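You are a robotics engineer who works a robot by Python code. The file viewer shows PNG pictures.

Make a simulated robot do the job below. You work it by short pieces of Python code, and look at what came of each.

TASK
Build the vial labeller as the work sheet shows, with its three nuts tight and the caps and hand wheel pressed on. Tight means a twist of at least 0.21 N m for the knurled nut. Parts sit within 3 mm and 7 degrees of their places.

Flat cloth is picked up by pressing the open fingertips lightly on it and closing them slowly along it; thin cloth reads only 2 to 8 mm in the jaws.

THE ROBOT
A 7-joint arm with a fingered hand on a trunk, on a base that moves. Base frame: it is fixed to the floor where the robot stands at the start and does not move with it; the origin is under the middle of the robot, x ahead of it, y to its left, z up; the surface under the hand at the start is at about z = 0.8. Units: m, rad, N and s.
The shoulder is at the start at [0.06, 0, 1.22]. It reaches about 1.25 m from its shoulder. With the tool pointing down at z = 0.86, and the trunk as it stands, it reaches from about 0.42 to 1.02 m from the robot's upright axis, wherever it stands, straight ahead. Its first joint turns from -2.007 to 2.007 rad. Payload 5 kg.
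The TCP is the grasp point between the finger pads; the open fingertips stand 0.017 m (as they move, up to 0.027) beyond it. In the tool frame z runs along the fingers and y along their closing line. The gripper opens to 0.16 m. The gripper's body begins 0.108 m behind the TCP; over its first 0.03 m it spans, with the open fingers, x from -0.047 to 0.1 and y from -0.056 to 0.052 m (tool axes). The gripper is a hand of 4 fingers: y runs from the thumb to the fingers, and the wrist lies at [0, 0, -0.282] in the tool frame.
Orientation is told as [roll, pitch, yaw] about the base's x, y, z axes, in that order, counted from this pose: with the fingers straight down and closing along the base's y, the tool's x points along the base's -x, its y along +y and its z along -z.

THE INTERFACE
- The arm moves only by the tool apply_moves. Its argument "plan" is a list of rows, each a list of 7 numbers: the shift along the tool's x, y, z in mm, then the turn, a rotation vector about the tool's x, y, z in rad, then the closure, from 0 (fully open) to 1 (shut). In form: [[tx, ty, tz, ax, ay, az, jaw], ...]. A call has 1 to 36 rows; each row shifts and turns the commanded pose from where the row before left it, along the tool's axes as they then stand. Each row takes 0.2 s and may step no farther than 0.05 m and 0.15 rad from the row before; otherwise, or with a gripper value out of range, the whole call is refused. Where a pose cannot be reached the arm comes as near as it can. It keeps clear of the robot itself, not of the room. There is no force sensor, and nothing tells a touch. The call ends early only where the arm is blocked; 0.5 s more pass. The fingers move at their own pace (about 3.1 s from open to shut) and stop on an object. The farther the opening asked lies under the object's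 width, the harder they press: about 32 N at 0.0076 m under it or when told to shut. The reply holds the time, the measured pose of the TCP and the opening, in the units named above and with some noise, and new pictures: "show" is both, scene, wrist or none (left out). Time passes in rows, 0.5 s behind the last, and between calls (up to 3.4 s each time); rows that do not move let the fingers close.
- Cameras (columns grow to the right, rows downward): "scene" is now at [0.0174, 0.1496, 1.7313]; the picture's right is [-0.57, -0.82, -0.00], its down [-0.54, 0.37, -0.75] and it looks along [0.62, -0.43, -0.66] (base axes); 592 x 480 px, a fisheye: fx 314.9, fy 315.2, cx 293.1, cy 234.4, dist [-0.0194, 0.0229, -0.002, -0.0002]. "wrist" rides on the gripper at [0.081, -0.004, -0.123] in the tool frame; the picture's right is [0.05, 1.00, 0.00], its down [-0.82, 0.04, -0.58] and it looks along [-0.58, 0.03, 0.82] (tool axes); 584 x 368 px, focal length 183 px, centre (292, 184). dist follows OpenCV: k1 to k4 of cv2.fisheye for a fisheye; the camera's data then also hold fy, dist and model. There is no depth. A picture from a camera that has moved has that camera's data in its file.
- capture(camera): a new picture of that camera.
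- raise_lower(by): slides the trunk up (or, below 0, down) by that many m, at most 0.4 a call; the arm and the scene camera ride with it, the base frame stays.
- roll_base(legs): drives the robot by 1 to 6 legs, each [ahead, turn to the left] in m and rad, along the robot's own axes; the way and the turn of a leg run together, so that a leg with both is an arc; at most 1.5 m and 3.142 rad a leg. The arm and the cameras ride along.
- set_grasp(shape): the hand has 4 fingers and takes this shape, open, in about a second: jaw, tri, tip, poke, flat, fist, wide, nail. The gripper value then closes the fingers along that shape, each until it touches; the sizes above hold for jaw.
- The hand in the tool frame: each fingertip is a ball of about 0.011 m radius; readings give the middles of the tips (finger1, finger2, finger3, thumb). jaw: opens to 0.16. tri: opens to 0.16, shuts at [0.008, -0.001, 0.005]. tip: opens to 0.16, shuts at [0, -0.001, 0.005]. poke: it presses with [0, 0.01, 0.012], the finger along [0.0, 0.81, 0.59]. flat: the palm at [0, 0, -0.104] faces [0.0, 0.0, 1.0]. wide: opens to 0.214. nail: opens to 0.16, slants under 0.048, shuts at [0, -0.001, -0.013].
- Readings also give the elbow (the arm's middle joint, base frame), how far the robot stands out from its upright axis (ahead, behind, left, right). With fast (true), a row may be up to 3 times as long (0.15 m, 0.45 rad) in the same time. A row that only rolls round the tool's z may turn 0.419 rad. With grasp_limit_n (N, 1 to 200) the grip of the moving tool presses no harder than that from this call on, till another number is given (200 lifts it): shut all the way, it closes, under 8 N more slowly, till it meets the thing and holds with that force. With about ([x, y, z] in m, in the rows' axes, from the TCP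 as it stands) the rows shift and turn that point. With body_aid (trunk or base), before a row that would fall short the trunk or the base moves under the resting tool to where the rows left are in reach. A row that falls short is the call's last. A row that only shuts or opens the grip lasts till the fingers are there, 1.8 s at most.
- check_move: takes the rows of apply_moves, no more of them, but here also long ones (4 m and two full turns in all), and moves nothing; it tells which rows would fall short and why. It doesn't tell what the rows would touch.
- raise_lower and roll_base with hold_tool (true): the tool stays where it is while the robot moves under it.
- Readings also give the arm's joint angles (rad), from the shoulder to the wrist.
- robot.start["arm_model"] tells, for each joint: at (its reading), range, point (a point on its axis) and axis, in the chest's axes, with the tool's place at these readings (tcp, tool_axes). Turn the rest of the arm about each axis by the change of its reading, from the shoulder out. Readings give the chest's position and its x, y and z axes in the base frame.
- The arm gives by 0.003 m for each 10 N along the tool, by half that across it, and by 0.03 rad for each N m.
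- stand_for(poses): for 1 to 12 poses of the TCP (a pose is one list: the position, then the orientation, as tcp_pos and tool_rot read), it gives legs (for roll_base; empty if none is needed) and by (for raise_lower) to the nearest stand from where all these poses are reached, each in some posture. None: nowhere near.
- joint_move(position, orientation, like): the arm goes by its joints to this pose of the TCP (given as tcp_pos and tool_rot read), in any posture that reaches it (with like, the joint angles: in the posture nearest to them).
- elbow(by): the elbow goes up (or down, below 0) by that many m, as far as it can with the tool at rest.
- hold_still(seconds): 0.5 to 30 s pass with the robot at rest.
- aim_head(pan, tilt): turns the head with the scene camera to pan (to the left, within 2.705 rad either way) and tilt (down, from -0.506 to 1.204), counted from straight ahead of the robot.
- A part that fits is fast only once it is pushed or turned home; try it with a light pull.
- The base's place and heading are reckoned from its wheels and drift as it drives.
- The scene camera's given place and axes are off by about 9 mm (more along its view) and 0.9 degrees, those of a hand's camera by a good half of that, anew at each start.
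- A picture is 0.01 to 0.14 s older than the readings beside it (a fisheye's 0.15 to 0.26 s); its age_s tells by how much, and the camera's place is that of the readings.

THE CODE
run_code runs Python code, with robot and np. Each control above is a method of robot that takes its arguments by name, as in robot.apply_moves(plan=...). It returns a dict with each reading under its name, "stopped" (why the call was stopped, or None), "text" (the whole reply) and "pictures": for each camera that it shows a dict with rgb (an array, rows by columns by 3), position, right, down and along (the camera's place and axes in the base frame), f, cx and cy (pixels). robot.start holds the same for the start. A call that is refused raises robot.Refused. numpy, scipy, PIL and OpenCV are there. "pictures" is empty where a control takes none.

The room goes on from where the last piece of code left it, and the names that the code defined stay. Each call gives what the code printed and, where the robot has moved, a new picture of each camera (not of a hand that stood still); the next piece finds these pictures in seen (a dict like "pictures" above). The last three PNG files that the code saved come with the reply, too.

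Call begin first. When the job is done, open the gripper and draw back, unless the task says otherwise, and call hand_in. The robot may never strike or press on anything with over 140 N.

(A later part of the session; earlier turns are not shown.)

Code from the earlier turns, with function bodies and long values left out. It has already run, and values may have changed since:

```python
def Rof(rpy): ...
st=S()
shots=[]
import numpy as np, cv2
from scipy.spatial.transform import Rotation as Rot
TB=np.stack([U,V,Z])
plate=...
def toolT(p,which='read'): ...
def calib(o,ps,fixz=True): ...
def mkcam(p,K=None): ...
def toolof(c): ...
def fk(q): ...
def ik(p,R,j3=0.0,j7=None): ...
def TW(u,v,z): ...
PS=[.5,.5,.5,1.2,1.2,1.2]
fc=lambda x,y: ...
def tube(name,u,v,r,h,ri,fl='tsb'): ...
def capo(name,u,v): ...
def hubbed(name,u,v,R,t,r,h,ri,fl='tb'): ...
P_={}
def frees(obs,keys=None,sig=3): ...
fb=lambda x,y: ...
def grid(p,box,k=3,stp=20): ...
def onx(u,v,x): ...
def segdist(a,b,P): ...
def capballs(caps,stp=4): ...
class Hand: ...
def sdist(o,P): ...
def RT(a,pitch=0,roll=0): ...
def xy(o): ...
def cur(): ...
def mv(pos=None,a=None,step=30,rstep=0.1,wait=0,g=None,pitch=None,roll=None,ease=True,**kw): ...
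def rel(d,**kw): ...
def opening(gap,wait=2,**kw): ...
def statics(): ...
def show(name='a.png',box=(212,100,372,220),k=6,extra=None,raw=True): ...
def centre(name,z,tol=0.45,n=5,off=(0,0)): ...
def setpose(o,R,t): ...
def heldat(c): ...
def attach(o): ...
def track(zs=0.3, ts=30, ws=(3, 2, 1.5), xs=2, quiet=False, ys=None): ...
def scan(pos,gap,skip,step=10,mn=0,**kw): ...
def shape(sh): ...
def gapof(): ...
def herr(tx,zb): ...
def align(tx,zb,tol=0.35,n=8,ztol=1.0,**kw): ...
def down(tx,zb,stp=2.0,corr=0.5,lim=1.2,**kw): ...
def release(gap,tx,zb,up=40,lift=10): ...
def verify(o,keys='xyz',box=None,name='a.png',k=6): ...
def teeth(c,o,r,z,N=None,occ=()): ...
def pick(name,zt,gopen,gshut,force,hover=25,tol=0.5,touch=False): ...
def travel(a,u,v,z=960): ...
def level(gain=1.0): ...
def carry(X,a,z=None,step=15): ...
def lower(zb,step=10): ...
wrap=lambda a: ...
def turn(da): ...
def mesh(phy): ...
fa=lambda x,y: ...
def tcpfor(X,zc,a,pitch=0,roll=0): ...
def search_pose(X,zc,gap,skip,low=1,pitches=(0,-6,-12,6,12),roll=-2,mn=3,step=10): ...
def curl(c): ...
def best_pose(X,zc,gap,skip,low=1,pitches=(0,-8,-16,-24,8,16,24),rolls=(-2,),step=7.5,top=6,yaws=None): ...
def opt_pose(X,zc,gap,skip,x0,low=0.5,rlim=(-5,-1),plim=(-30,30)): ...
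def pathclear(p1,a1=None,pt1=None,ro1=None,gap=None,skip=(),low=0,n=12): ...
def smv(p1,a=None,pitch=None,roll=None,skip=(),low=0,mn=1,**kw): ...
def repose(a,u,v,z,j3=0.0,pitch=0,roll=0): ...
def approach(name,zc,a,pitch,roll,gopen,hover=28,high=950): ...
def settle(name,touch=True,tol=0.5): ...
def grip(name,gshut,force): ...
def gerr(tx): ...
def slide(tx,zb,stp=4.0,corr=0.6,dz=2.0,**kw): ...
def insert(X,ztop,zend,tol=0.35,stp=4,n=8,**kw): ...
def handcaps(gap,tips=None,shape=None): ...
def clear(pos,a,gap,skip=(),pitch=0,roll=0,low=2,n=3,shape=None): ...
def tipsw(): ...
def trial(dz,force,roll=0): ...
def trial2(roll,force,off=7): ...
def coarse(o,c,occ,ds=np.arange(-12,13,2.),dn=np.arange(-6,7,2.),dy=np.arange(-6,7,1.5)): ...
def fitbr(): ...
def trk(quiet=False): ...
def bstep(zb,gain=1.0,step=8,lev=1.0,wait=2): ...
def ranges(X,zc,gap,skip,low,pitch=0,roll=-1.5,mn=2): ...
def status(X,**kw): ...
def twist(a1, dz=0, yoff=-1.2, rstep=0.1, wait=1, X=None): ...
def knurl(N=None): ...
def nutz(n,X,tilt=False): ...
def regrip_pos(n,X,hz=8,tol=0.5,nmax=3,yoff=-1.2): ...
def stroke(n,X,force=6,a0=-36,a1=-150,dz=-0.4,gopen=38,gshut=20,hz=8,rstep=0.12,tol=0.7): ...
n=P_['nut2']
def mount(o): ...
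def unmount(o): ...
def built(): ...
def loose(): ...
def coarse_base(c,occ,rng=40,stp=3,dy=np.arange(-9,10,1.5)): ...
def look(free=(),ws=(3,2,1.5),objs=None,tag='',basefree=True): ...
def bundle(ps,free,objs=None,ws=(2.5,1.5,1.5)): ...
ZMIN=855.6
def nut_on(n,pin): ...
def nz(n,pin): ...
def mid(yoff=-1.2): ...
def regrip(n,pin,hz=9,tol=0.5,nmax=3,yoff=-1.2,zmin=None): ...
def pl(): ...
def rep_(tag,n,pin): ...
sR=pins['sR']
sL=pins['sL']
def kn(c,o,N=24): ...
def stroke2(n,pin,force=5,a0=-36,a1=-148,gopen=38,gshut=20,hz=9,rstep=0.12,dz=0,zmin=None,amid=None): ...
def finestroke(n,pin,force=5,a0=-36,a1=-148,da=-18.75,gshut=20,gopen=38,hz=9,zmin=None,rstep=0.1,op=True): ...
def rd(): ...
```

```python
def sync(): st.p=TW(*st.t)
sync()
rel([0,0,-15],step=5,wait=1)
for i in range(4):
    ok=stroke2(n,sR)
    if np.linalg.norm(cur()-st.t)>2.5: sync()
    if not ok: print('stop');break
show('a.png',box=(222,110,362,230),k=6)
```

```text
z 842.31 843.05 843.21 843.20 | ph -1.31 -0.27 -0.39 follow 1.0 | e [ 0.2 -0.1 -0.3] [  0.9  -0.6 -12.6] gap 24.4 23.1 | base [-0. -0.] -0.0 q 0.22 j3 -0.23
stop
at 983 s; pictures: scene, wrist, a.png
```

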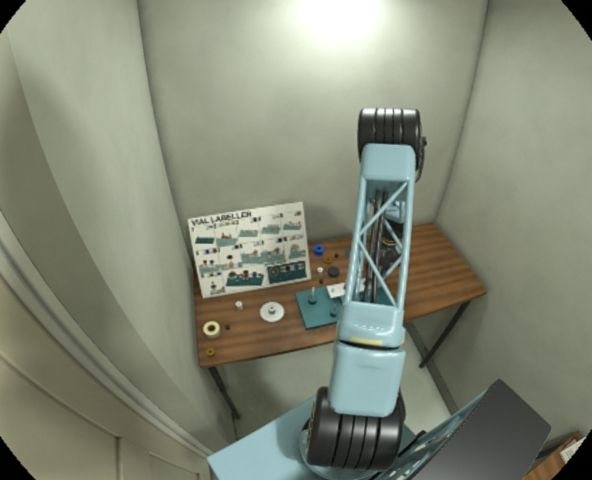

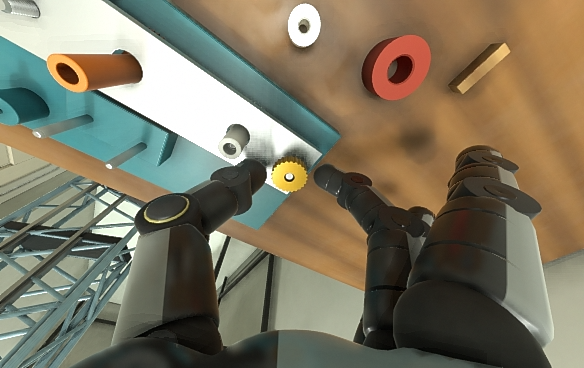

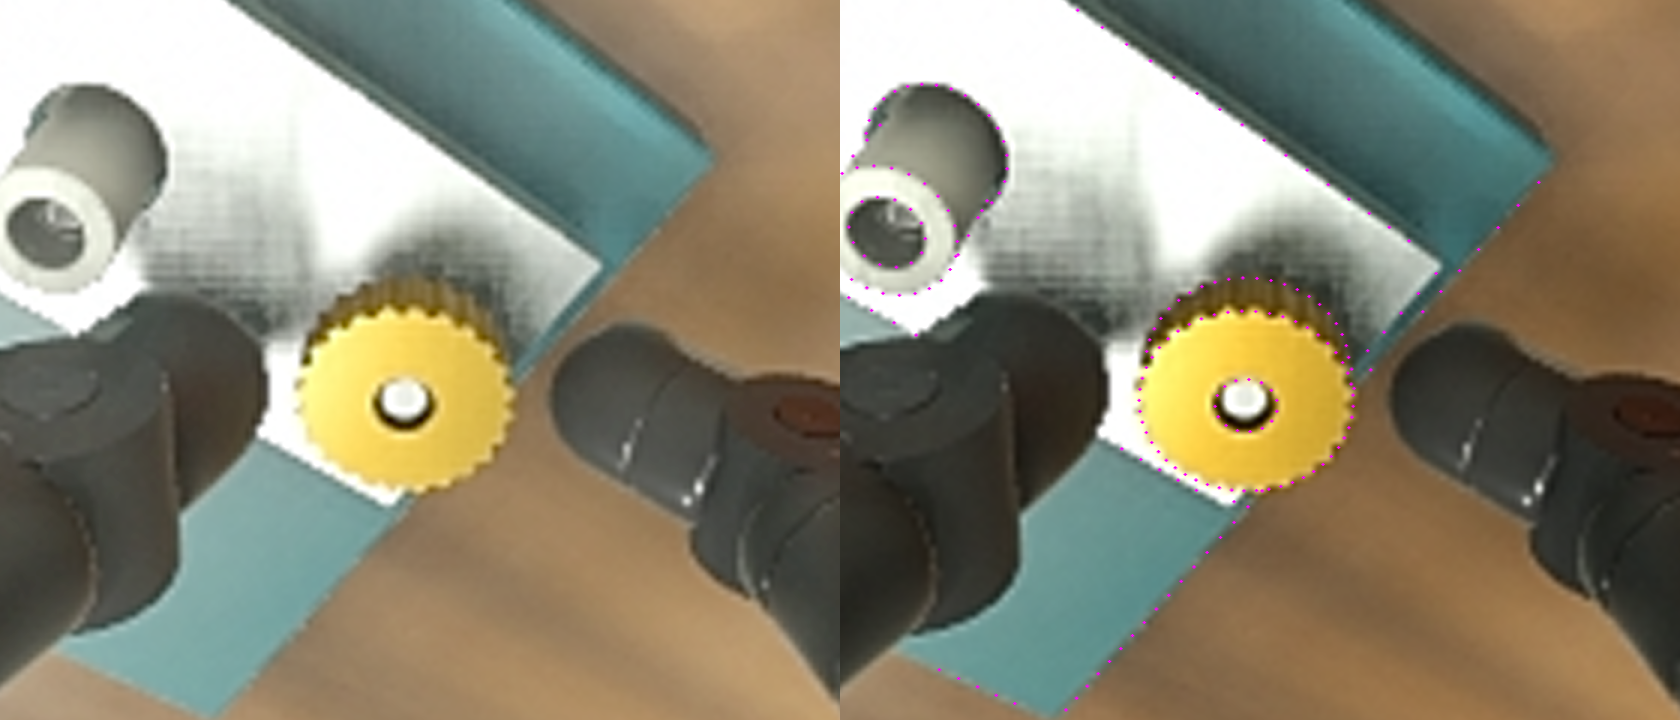

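```python
finestroke(n,sR,force=8)
show('a.png',box=(222,110,362,230),k=6)
```

```text
start [842.06  -0.68   4.33] [-0.1  0.4 -1. ]
  closed: z 842.00 ph 1.64 amp 1 e [ -0.2   0.5 -14.4] gap 24.2 cmd-true [ 1.8 -0.2  0.5] plate [215.6 580.2] -5.5 q 0.19
  a-55: z 842.23 ph -1.87 amp 4 e [  0.1   0.5 -13.9] gap 24.3 cmd-true [ 2.1 -0.1  0.7] plate [215.6 580.1] -5.9 q 0.21
  a-74: z 842.31 ph -2.83 amp 6 e [ -0.1   0.6 -13.7] gap 24.3 cmd-true [2.1 0.  0.8] plate [215.5 580. ] -5.3 q 0.18
  a-92: z 842.46 ph 1.29 amp 6 e [ -0.    0.5 -13.5] gap 24.3 cmd-true [ 2.1 -0.1  0.9] plate [215.5 580. ] -5.6 q 0.20
  a-111: z 842.61 ph -0.08 amp 9 e [ -0.1   0.6 -13.6] gap 24.2 cmd-true [ 2.1 -0.2  0.6] plate [215.5 580.2] -5.6 q 0.23
  a-130: z 842.65 ph -1.54 amp 14 e [  0.3   0.5 -13.6] gap 24.2 cmd-true [ 2.3 -0.   0.6] plate [215.6 579.9] -5.0 q 0.19
  a-148: z 842.85 ph -2.74 amp 22 e [  0.    0.8 -13.3] gap 24.2 cmd-true [2.1 0.2 0.7] plate [215.6 580. ] -4.6 q 0.24
  open: z 842.85 ph -2.90 amp 27 e [ -0.1   1.4 -13.1] gap 38.1 cmd-true [2.  0.7 0.8] plate [215.6 579.9] -4.5 q 0.24
at 997 s; pictures: scene, wrist, a.png
```

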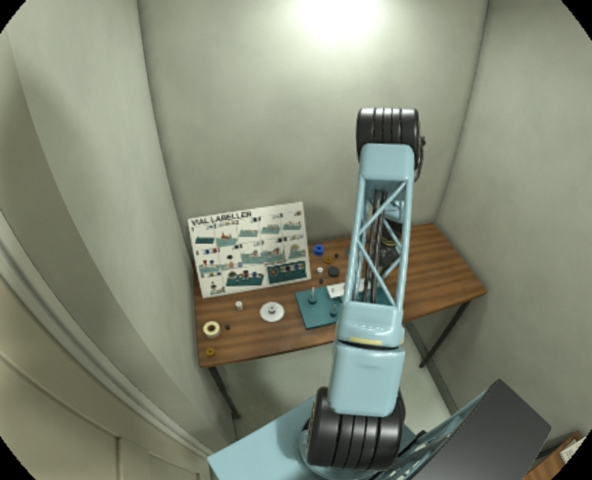

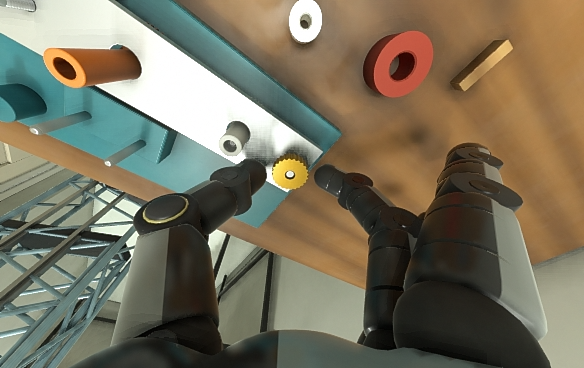

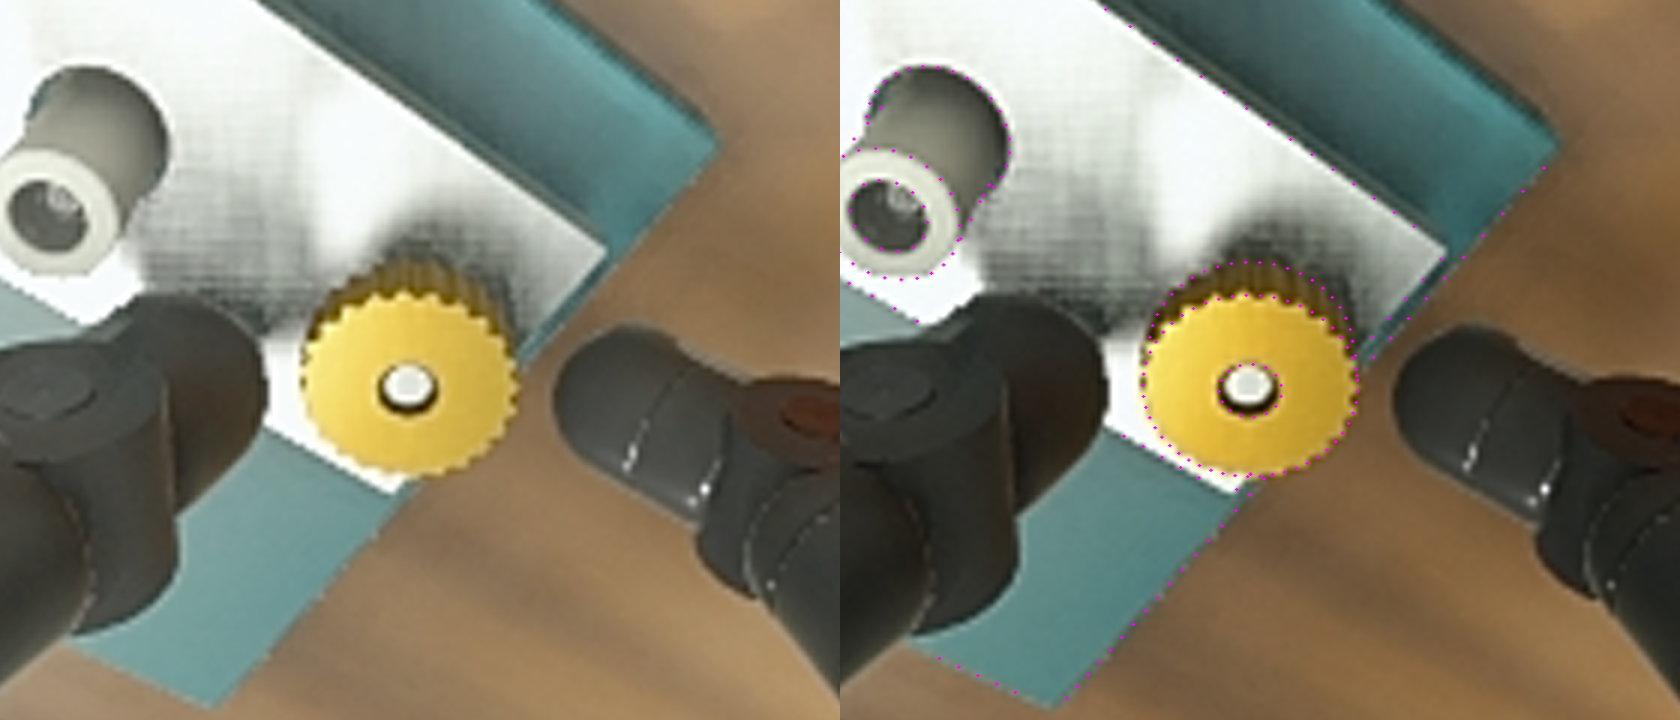

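```python
def fine(n,pin,force=8,a0=-36,a1=-148.5,da=-18.75,gshut=20,gopen=38,hz=9,zmin=None,rstep=0.12,op=True):
    p0=xy(plate).copy();y0=plate.p['yaw']
    if np.linalg.norm(cur()-st.t)>2.5: sync()
    twist(a0,rstep=0.14,wait=2);z0,e=regrip(n,pin,hz,tol=0.6,nmax=3,zmin=zmin)
    opening(gshut,wait=1,grasp_limit_n=force);a=a0;Z=[];G=[gapof()];ok=True;Y=[]
    while a>a1+1:
        a=max(a+da,a1);twist(a,0,rstep=rstep,wait=1);Z.append(nz(n,pin));G.append(gapof());Y.append(plate.p['yaw']-y0)
        if np.linalg.norm(xy(plate)-p0)>2.5 or abs(plate.p['yaw']-y0)>15: print('base moved');ok=False;break
    Z=np.array(Z);dp=np.array([wrap(x) for x in np.diff(Z[:,1])]);hz_=mid()[2]-Z[-1,0]
    if op: opening(gopen,wait=0)
    print(f'z {z0[0]:.2f} {Z[-1,0]:.2f} e {e.round(1)} hz {hz_:.1f} dphase {dp.round(1)} amp {Z[:,2].round()} gap {np.round(G,1)} base {(xy(plate)-p0).round(1)} yaw {np.round(Y)}')
    return ok,dp
for i in range(4):
    ok,dp=fine(n,sR)
    if not ok or dp[-1]>-0.6: break
show('a.png',box=(222,110,362,230),k=6)
```

```text
z 841.63 842.38 e [ 0.3  0.1 -0.8] hz 13.9 dphase [-1.5 -1.8 -1.6 -1.4 -1.5] amp [ 3.  6.  5.  8. 13. 29.] gap [26.9 26.8 26.5 26.5 26.5 26.5 26.5] base [-0.  0.] yaw [-1. -0. -1. -1. -1. -0.]
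z 841.41 842.08 e [ 0.  -0.2 -1. ] hz 14.4 dphase [-0.6 -1.8 -1.2 -1.  -1.1] amp [ 2.  6.  5.  8. 13. 28.] gap [27.8 26.2 26.2 25.6 25.2 24.7 24.6] base [0.  0.1] yaw [-1. -0. -0. -0.  0.  0.]
z 841.12 841.88 e [-0.1 -0.3 -0.1] hz 15.8 dphase [-0.6 -0.5 -0.1 -1.4  0. ] amp [ 2.  5.  4.  7. 15. 23.] gap [26.2 25.4 24.9 25.2 25.8 24.4 23.9] base [-0.   0.2] yaw [-1. -0. -1. -1. -0. -0.]
at 1036 s; pictures: scene, wrist, a.png
```

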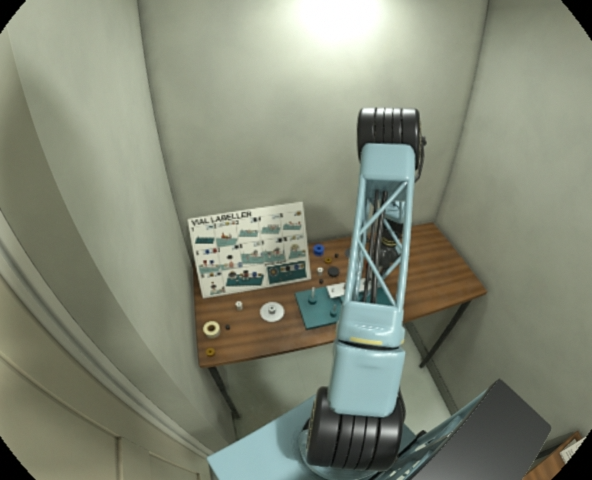

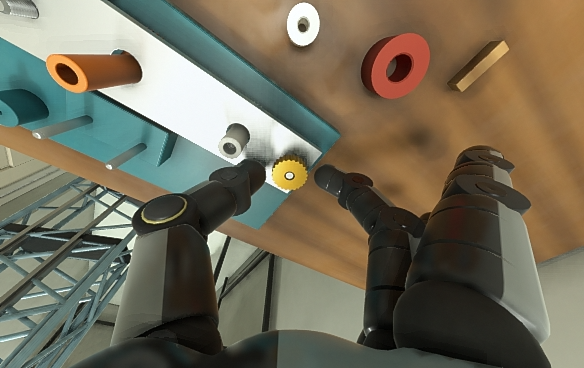

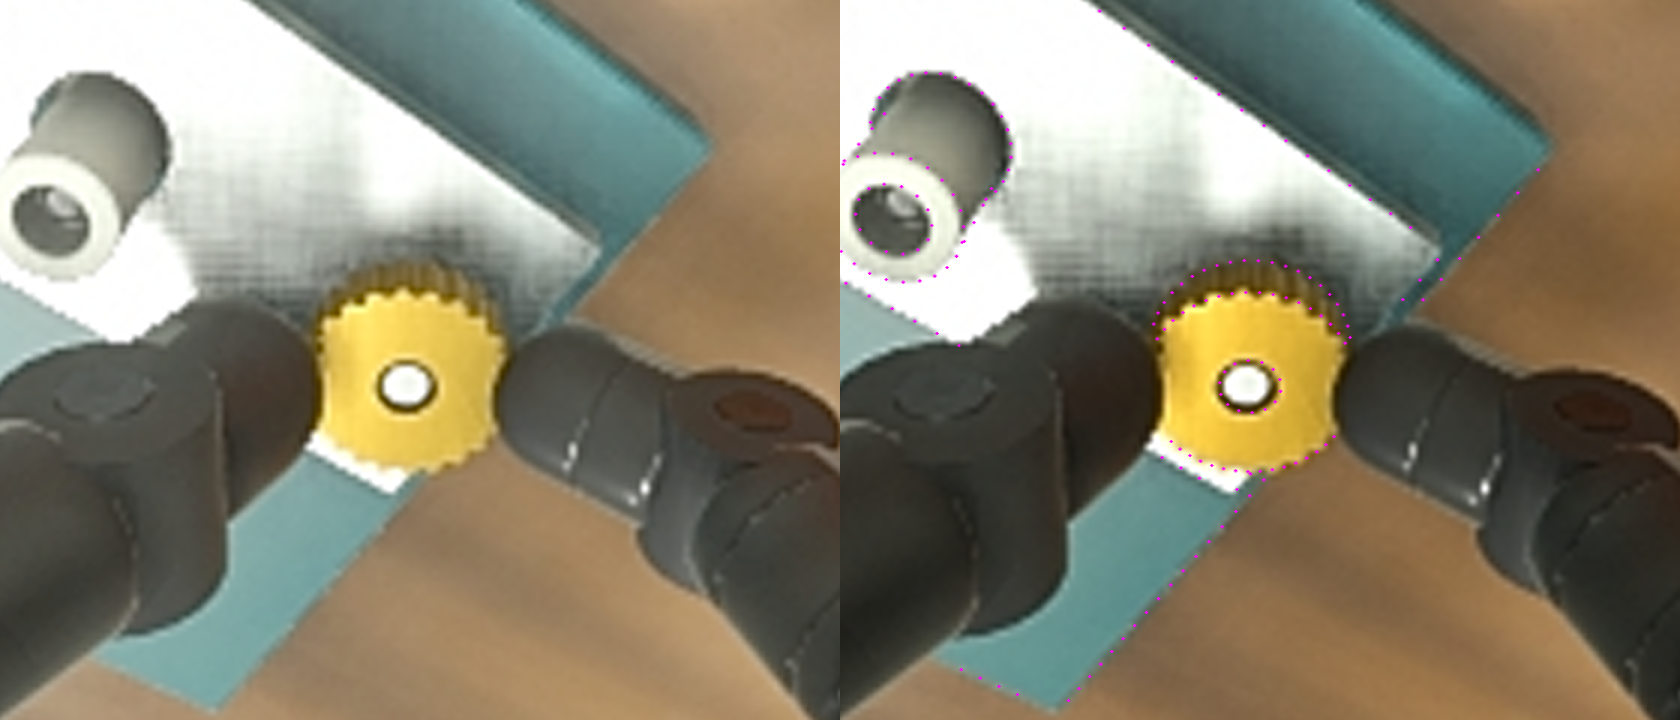

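```python
def regrip(n,pin,hz=9,tol=0.5,nmax=3,yoff=-1.2,zmin=None):
    zmin=ZMIN if zmin is None else zmin
    for i in range(nmax+1):
        z=nz(n,pin);e=np.r_[xy(pin),max(z[0]+hz,zmin)]-mid(yoff)
        if (np.linalg.norm(e[:2])<tol and -0.45<e[2]<0.45) or i==nmax: return z,e
        rel(np.clip(e*(0.85 if np.abs(e).max()>1.2 else 0.7),-8,8),wait=2,step=5)
def fine(n,pin,force=8,a0=-36,a1=-148.5,da=-18.75,gshut=20,gopen=38,hz=9,zmin=None,rstep=0.12,op=True,nmax=5):
    p0=xy(plate).copy();y0=plate.p['yaw']
    if np.linalg.norm(cur()-st.t)>2.5: sync()
    twist(a0,rstep=0.14,wait=2);z0,e=regrip(n,pin,hz,tol=0.6,nmax=nmax,zmin=zmin)
    opening(gshut,wait=2,grasp_limit_n=force);a=a0;Z=[nz(n,pin)];G=[gapof()];ok=True;Y=[];H=[mid()[2]];A=[]
    while a>a1+1:
        a=max(a+da,a1);twist(a,0,rstep=rstep,wait=1);Z.append(nz(n,pin));G.append(gapof());Y.append(plate.p['yaw']-y0);H.append(mid()[2])
        A.append(Rot.from_matrix(RT(st.yaw,st.pitch,st.roll).T@st.Rt).as_rotvec()[2]*1000)
        if np.linalg.norm(xy(plate)-p0)>2.5 or abs(plate.p['yaw']-y0)>15: print('base moved');ok=False;break
    Z=np.array(Z);dp=np.array([wrap(x) for x in np.diff(Z[:,1])])
    print(f'z {z0[0]:.2f} {Z[-1,0]:.2f} e {e.round(1)} midz {np.round(H,1)}\n dphase {dp.round(1)} amp {Z[:,2].round()} gap {np.round(G,1)}\n base {(xy(plate)-p0).round(1)} yaw {np.round(Y)} tool lag {np.round(A,1)} tips',(np.array(st.r['fingertips'])*1000).round(1)[[1,3]].tolist())
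    if op: opening(gopen,wait=0)
    return ok,dp
ok,dp=fine(n,sR,force=12,zmin=854.1,a0=-55,a1=-148.75)
show('a.png',box=(222,110,362,230),k=6)
```

```text
z 841.08 842.17 e [-0.4 -0.4  0. ] midz [853.6 853.7 853.6 854.3 854.4 854. ]
 dphase [ 2.2 -0.4  0.2 -1.4  0. ] amp [ 5.  7.  7.  9. 13. 23.] gap [25.7 25.1 25.  24.8 24.9 24.8]
 base [ 0.1 -0.2] yaw [-0. -1. -0.  1.  1.] tool lag [-6.1 -4.2 -5.6 -1.8 -3.3] tips [[-0.1, 20.7, 5.6], [-0.3, -24.9, 4.2]]
at 1049 s; pictures: scene, wrist, a.png
```

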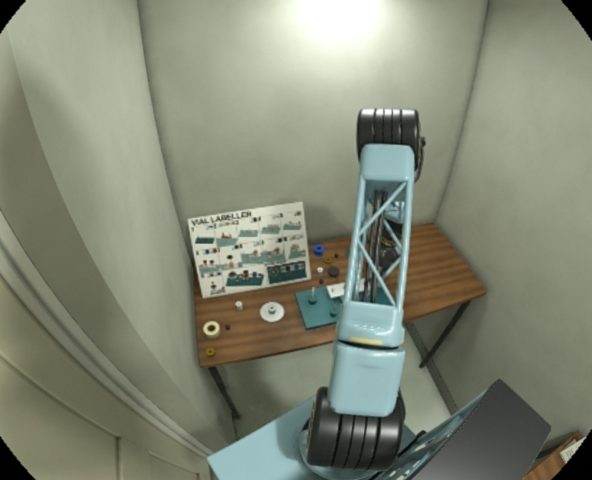

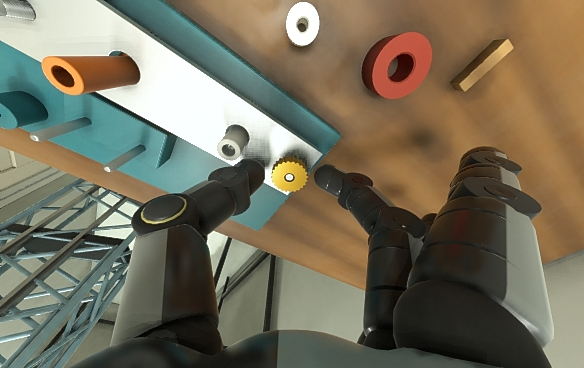

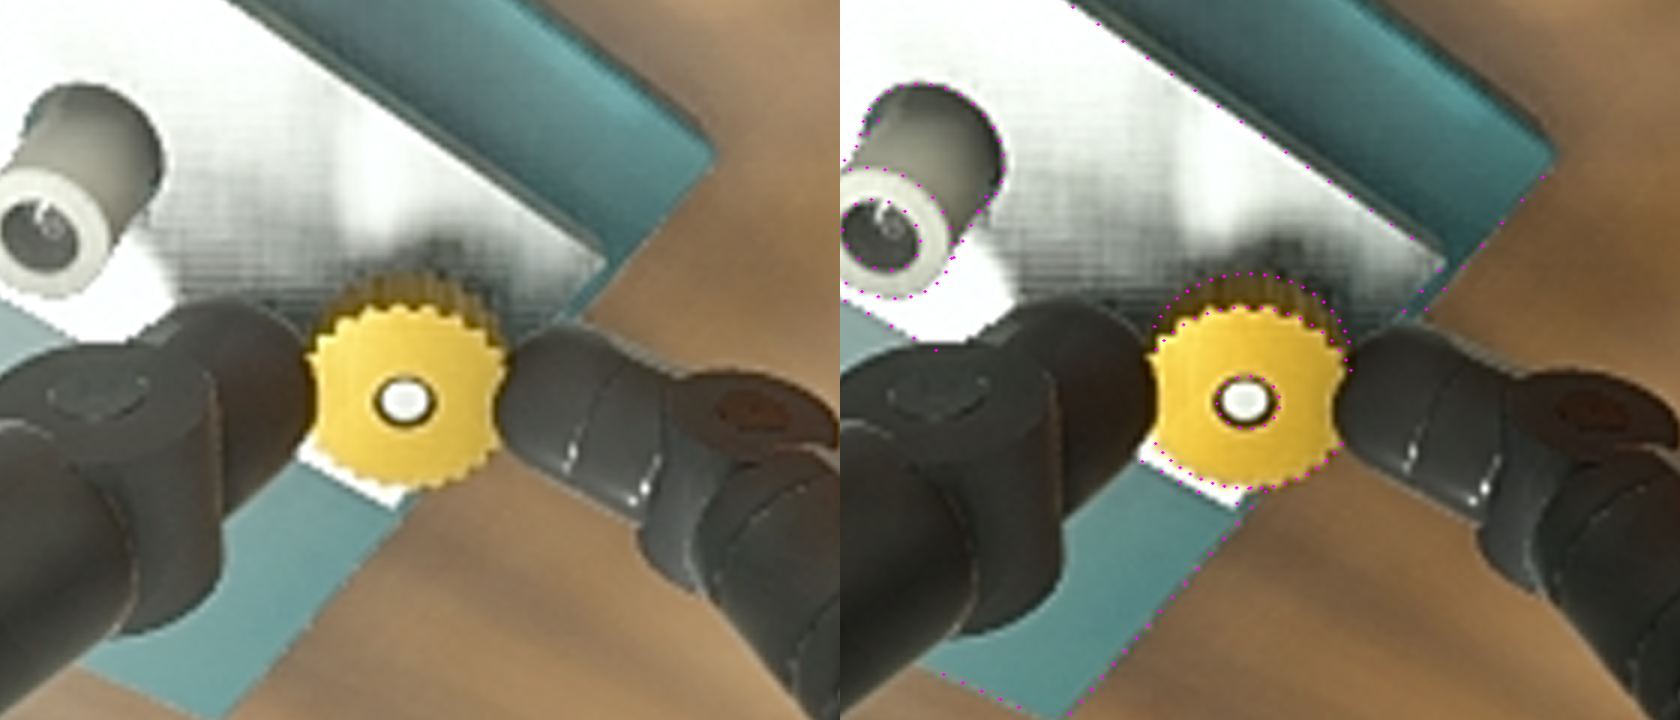

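```python
print('phase open',[np.round(nz(n,sR),2).tolist() for i in range(3)])
ok,dp=fine(n,sR,force=200,zmin=854.1,a0=-103.75,a1=-148.75,da=-5,gshut=10,rstep=0.05)
show('a.png',box=(222,110,362,230),k=6)
print('phase open',[np.round(nz(n,sR),2).tolist() for i in range(3)])
```

```text
phase open [[842.23, -2.76, 25.37], [842.18, -2.86, 27.07], [842.22, -2.78, 26.16]]
z 841.43 842.34 e [0.1 0.3 0.3] midz [853.2 852.8 852.8 852.8 852.9 853.2 853.2 853.2 853.3 853.3]
 dphase [-0.  -0.5 -0.5 -2.2 -1.4 -1.3 -1.1 -2.  -1.9] amp [ 7.  8.  7.  8.  7.  7. 10. 11. 13. 19.] gap [26.3 26.6 26.4 26.4 26.4 26.4 26.4 26.4 26.4 26.4]
 base [0.  0.1] yaw [-2. -2. -2. -1. -1. -0.  0.  0.  0.] tool lag [ -2.6  -9.4 -14.1  -7.4  -9.6 -13.3 -13.7 -14.6 -15.6] tips [[-0.4, 19.4, 5.0], [0.0, -24.8, 3.2]]
phase open [[842.17, -1.09, 25.91], [842.15, -1.08, 25.84], [842.15, -1.08, 25.71]]
at 1061 s; pictures: scene, wrist, a.png
```

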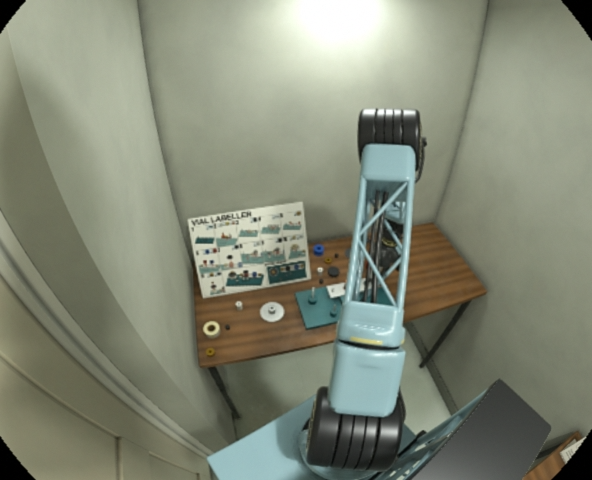

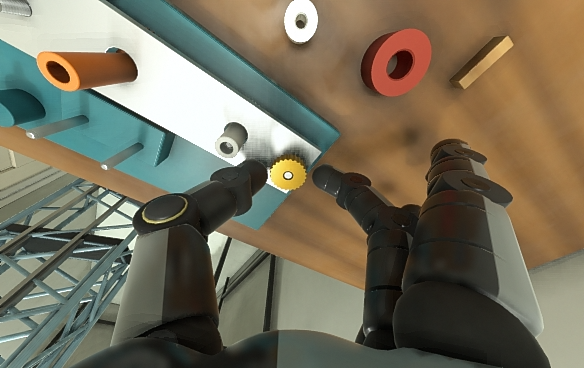

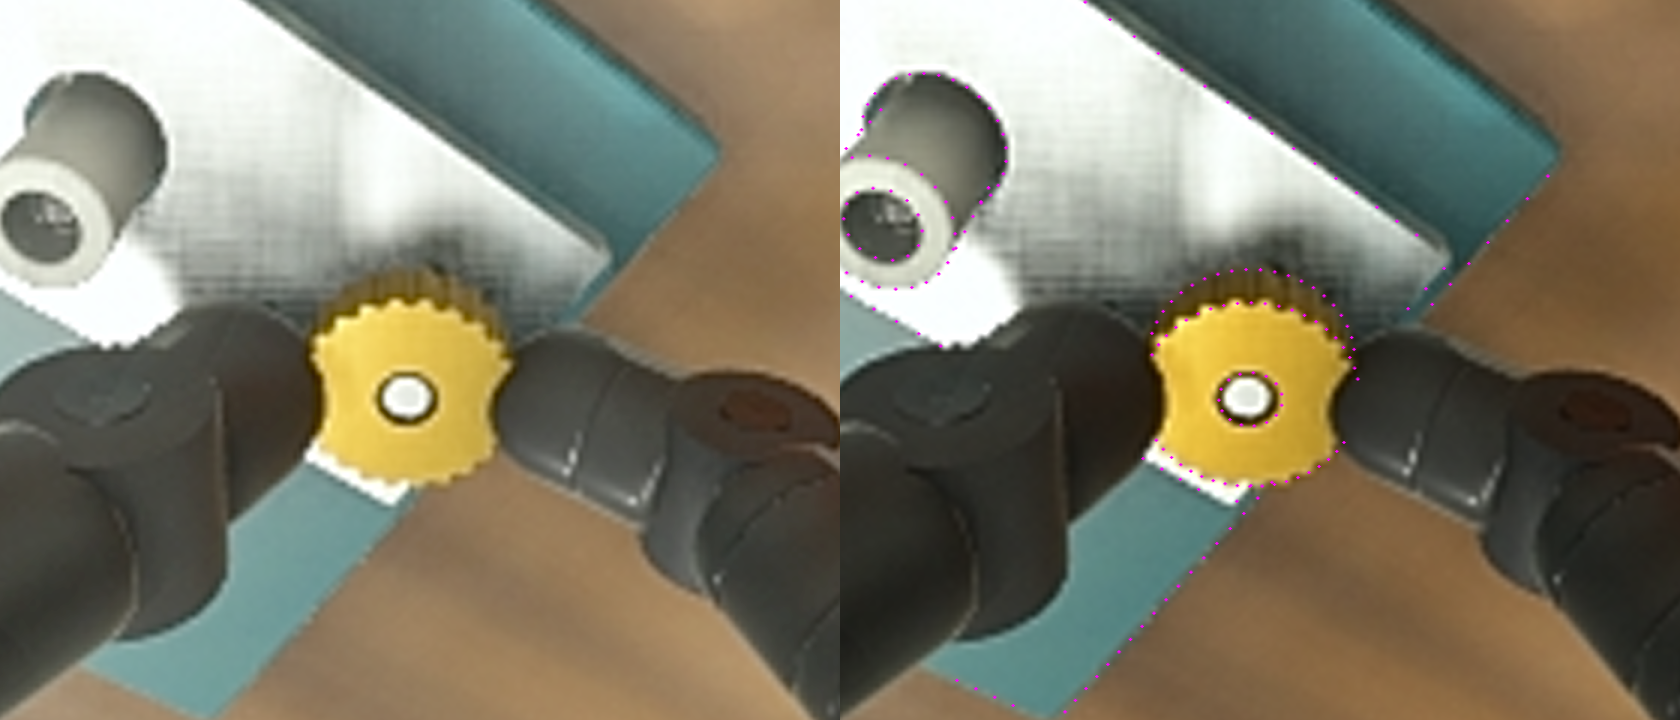

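```python
def lag(): return Rot.from_matrix(RT(st.yaw,st.pitch,st.roll).T@st.Rt).as_rotvec()[2]*1000
rel([0,0,2],wait=0)
twist(-103.75,rstep=0.14,wait=2);A=[];PH=[]
for a in np.arange(-108.75,-149,-5):
    twist(a,0,rstep=0.05,wait=1);PH.append(nz(n,sR)[1]);A.append(lag())
print('free lag',np.round(A,1),'phase',np.round(PH,2))
ok,dp=fine(n,sR,force=200,zmin=854.6,a0=-103.75,a1=-148.75,da=-5,gshut=10,rstep=0.05)
show('a.png',box=(222,110,362,230),k=6)
print('phase open',[np.round(nz(n,sR),2).tolist() for i in range(2)])
```

```text
free lag [-3.8  0.8 -0.1 -0.4 -1.1 -1.6 -3.1  0.6 -0.9] phase [-1.32 -1.17 -1.29 -1.23 -1.08 -1.1  -1.18 -1.08 -1.11]
z 841.50 842.16 e [-0.4  0.1  0.4] midz [853.5 853.4 853.6 853.9 854.4 854.9 854.8 855.  855.7 857.7]
 dphase [-0.3 -0.3 -0.1 -1.4 -1.4 -2.  -0.8  0.1  0.2] amp [ 8. 10.  6.  5.  5. 10. 13. 13. 18. 22.] gap [25.5 25.5 25.9 25.9 25.4 25.4 25.4 25.4 24.9 24.1]
 base [0.1 0. ] yaw [-2. -2. -2. -1. -1. -0.  0.  0.  0.] tool lag [ -7.3  -9.2 -12.  -17.1 -15.1 -15.6  -9.4  -7.4  -8.7] tips [[0.4, 17.7, 5.3], [0.1, -24.5, 2.5]]
phase open [[842.17, -0.86, 23.23], [842.15, -0.95, 22.95]]
at 1086 s; pictures: scene, wrist, a.png
```

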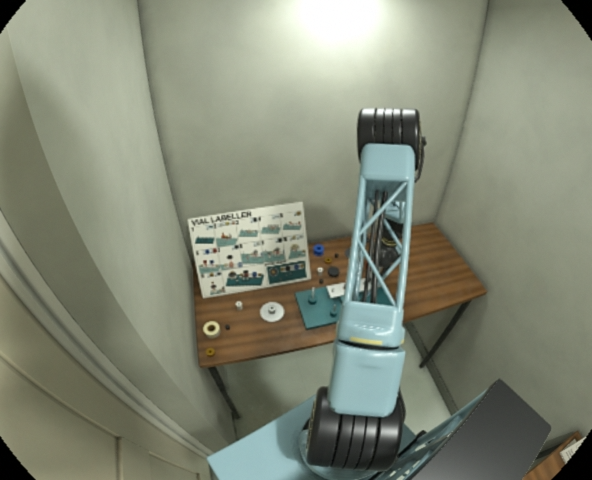

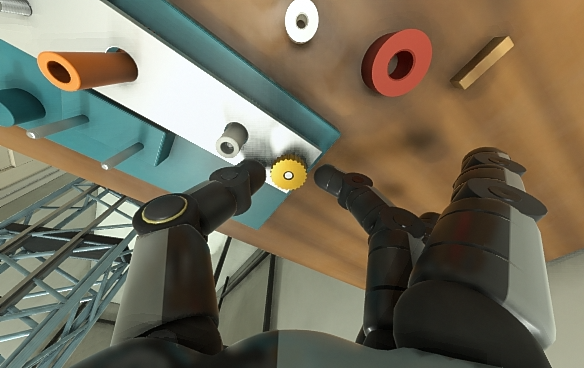

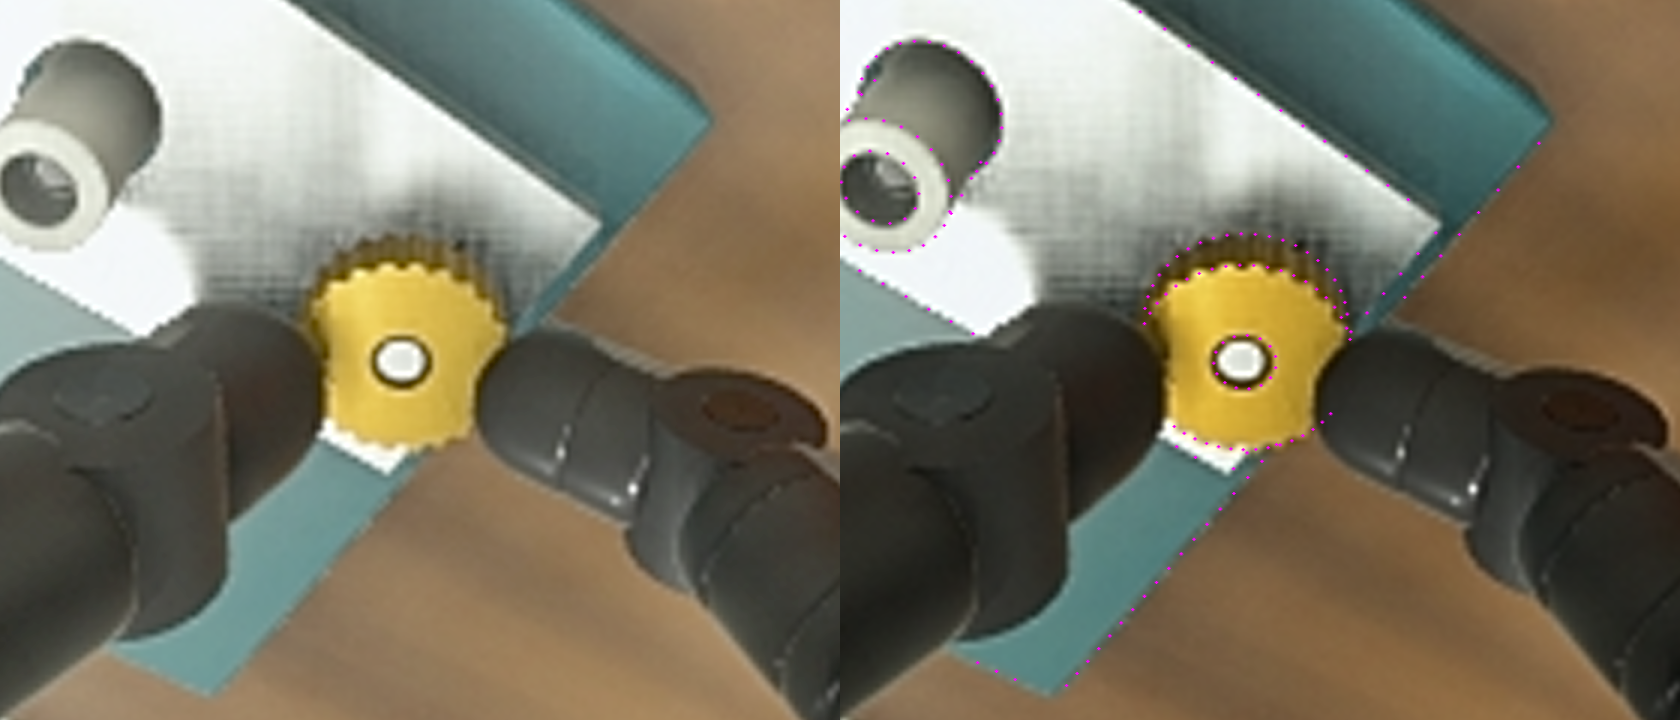

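```python
rel([0,0,20],step=8,wait=2);nz(n,sR);sync()
n.p['z']=841.5-plate.pose()[1][2]
mv([*cur()[:2],950],step=25)
n3=P_['nut3']
best_pose(xy(n3),813.6,40,['nut3'],low=1,pitches=(0,-6,6),rolls=(-1.5,),step=5,top=8)
```

```text
(-130.0, 6, -1.5, [('cap3', 6.0), ('table', 6.6), ('back', 7.5)])
   (-175.0, 6, -1.5, [('disc', 5.6), ('rest1', 5.9), ('table', 6.6)])
   (60.0, 6, -1.5, [('wheel', 5.5), ('table', 6.6), ('rol2', 6.9)])
   (-175.0, 0, -1.5, [('disc', 4.9), ('cap3', 6.4), ('rest1', 7.3)])
   (60.0, 0, -1.5, [('wheel', 4.4), ('rol2', 8.1), ('plate', 8.4)])
   (-170.0, 0, -1.5, [('cap3', 4.2), ('disc', 7.2), ('rest1', 8.5)])
   (-135.0, 0, -1.5, [('cap3', 4.2), ('sheet', 8.3), ('disc', 8.4)])
   (-200.0, 0, -1.5, [('rol3', 3.9), ('disc', 7.2), ('rest1', 8.7)])
at 1089 s; pictures: scene, wrist
```

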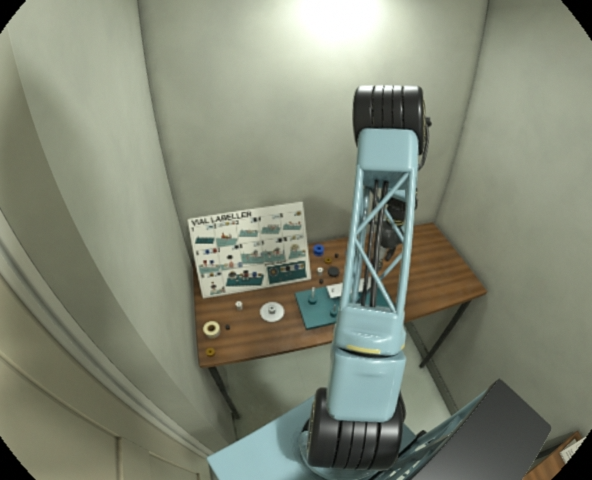

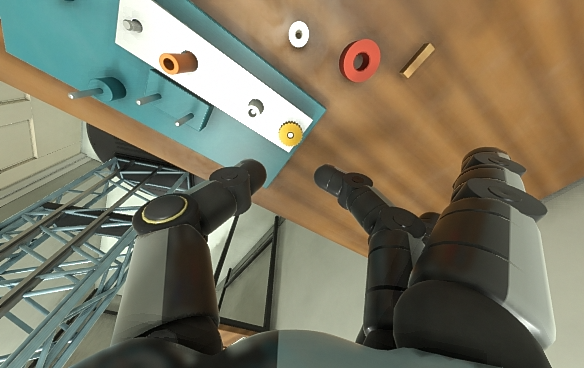

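```python
approach('nut3',813.6,-173,0,-1.5,39)
show('a.png',box=(172,70,512,250),k=3)
```

```text
clear [('cap3', 5.7), ('disc', 8.1), ('sheet', 11.9)]
 centre err [ 0.43  0.42 -1.31] D [ 0.6 -0.1  1.3  0.9  0.3 -2. ] n 1416 part [220.02 790.25]
 centre err [ 0.02  0.05 -0.39] D [ 0.7 -1.1  0.4  1.8  0.8 -0.6] n 1422 part [220.06 790.21]
at 1095 s; pictures: scene, wrist
```

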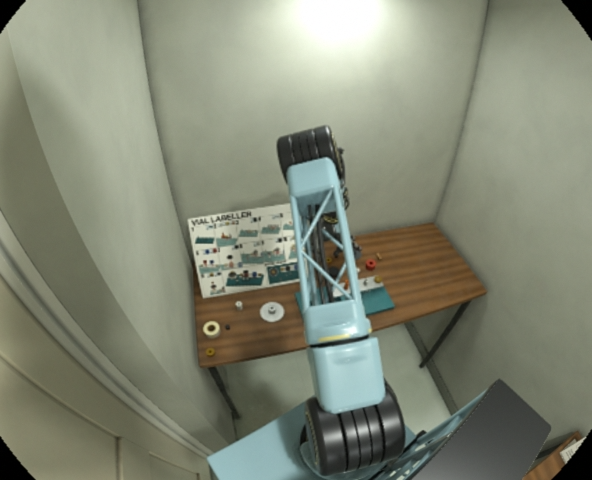

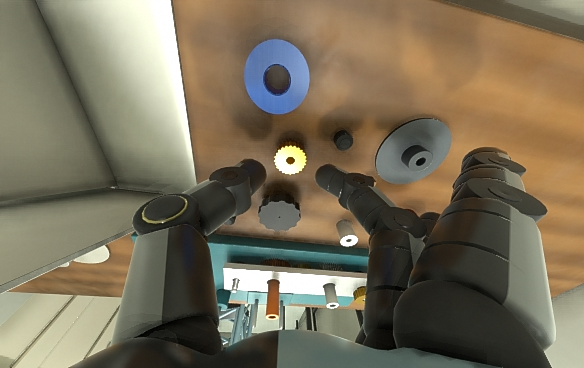

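```python
settle('nut3',True)
grip('nut3',20,5)
show('a.png',box=(222,110,362,230),k=6)
```

```text
centre err [-0.38  0.08  0.55] D [ 0.8 -1.4  1.2  0.7  0.1 -0.5] n 1390 part [220.08 790.21]
 centre err [-0.6  -0.01  0.38] D [ 0.9 -1.4  1.3  0.9  0.2 -0.6] n 1392 part [220.07 790.21]
 centre err [-0.7  -0.05 -0.5 ] D [ 0.7 -0.8  0.9  1.5  0.6 -0.9] n 1388 part [220.05 790.28]
 centre err [ 0.47  0.37 -0.32] D [ 1.2 -0.8  0.1  1.8  1.1 -0.9] n 1380 part [220.07 790.19]
 before closing: mid [219.47 789.89 814.52] [220.07 790.26] cmd-true [-0.7  1.1 -3.2]
 gap 0.0262 [[29.0, 105.0, 0.0], [0.0, 21.0, 6.0], [-30.0, 108.0, -3.0], [-0.0, -27.0, 4.0]]
 held: base [216.81 789.71 801.61] tilt [-18.  -0.] in tool [-0.24 -2.   18.1 ] ax [23. 21.] n 173 med 0.33 sd [0.06 0.06 0.05 6.5  8.06] gap 0.0262
 held: base [218.71 789.25 804.37] tilt [-49.  -1.] in tool [-0.61 -1.92 18.09] ax [53. 30.] n 171 med 0.28 sd [ 0.06  0.06  0.05  8.61 12.35] gap 0.0259
at 1104 s; pictures: scene, wrist, a.png
```

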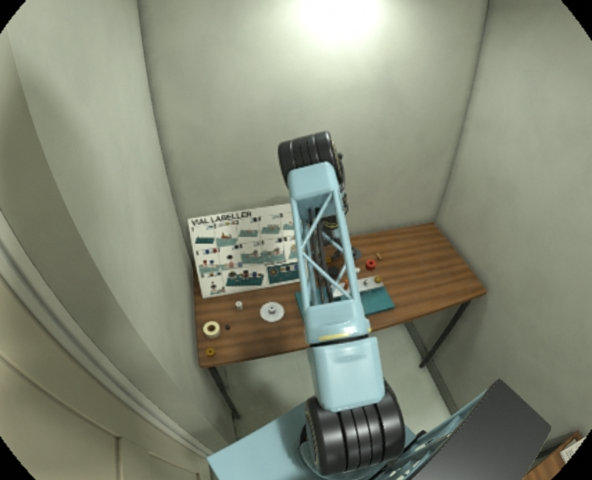

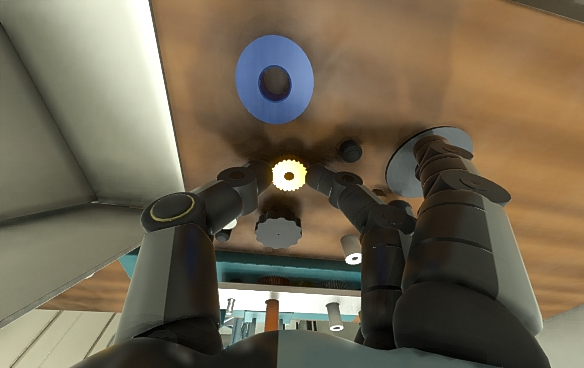

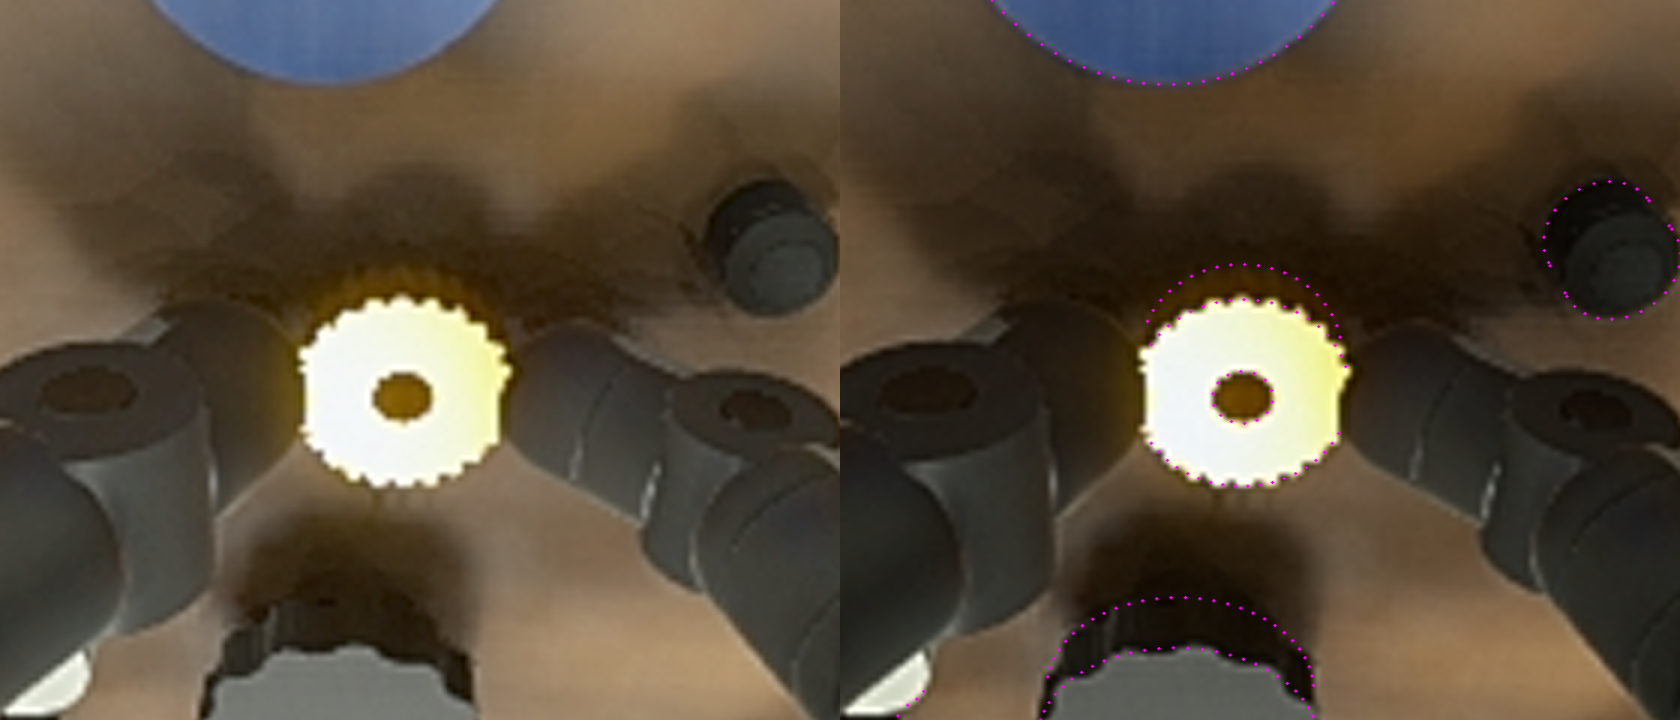

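```python
XL=xy(sL)
print(ranges(XL,858.5,26,['nut3','sL'],1))
print(ranges(XL,854.3,38,['nut3','sL','bridge'],2,roll=0))
rel([0,0,15],step=5,wait=1);look();track(zs=0.2)
carry(XL,-42)
show('a.png',box=(222,100,362,220),k=6)
```

```text
[(-300, -212, 'orange'), (-152, -32, 'orange'), (36, 56, 'r1')]
[(-292, -280, 'r1'), (-256, -252, 'r2'), (-224, -212, 'r3'), (-152, -32, 'orange')]
 held: base [218.25 788.92 819.87] tilt [-50. -12.] in tool [-0.66 -1.78 18.11] ax [56. 21.] n 172 med 0.27 sd [0.06 0.12 0.18 8.4  9.75] gap 0.0258
 held: base [177.4  614.79 908.58] tilt [ 44. -24.] in tool [-0.7  -1.66 18.13] ax [47. 17.] n 184 med 0.31 sd [0.06 0.06 0.05 9.41 9.43] gap 0.0258
[0.874, 0.651, 0.202, 2.009, -0.211, 0.487, -1.002]
at 1113 s; pictures: scene, wrist, a.png
```

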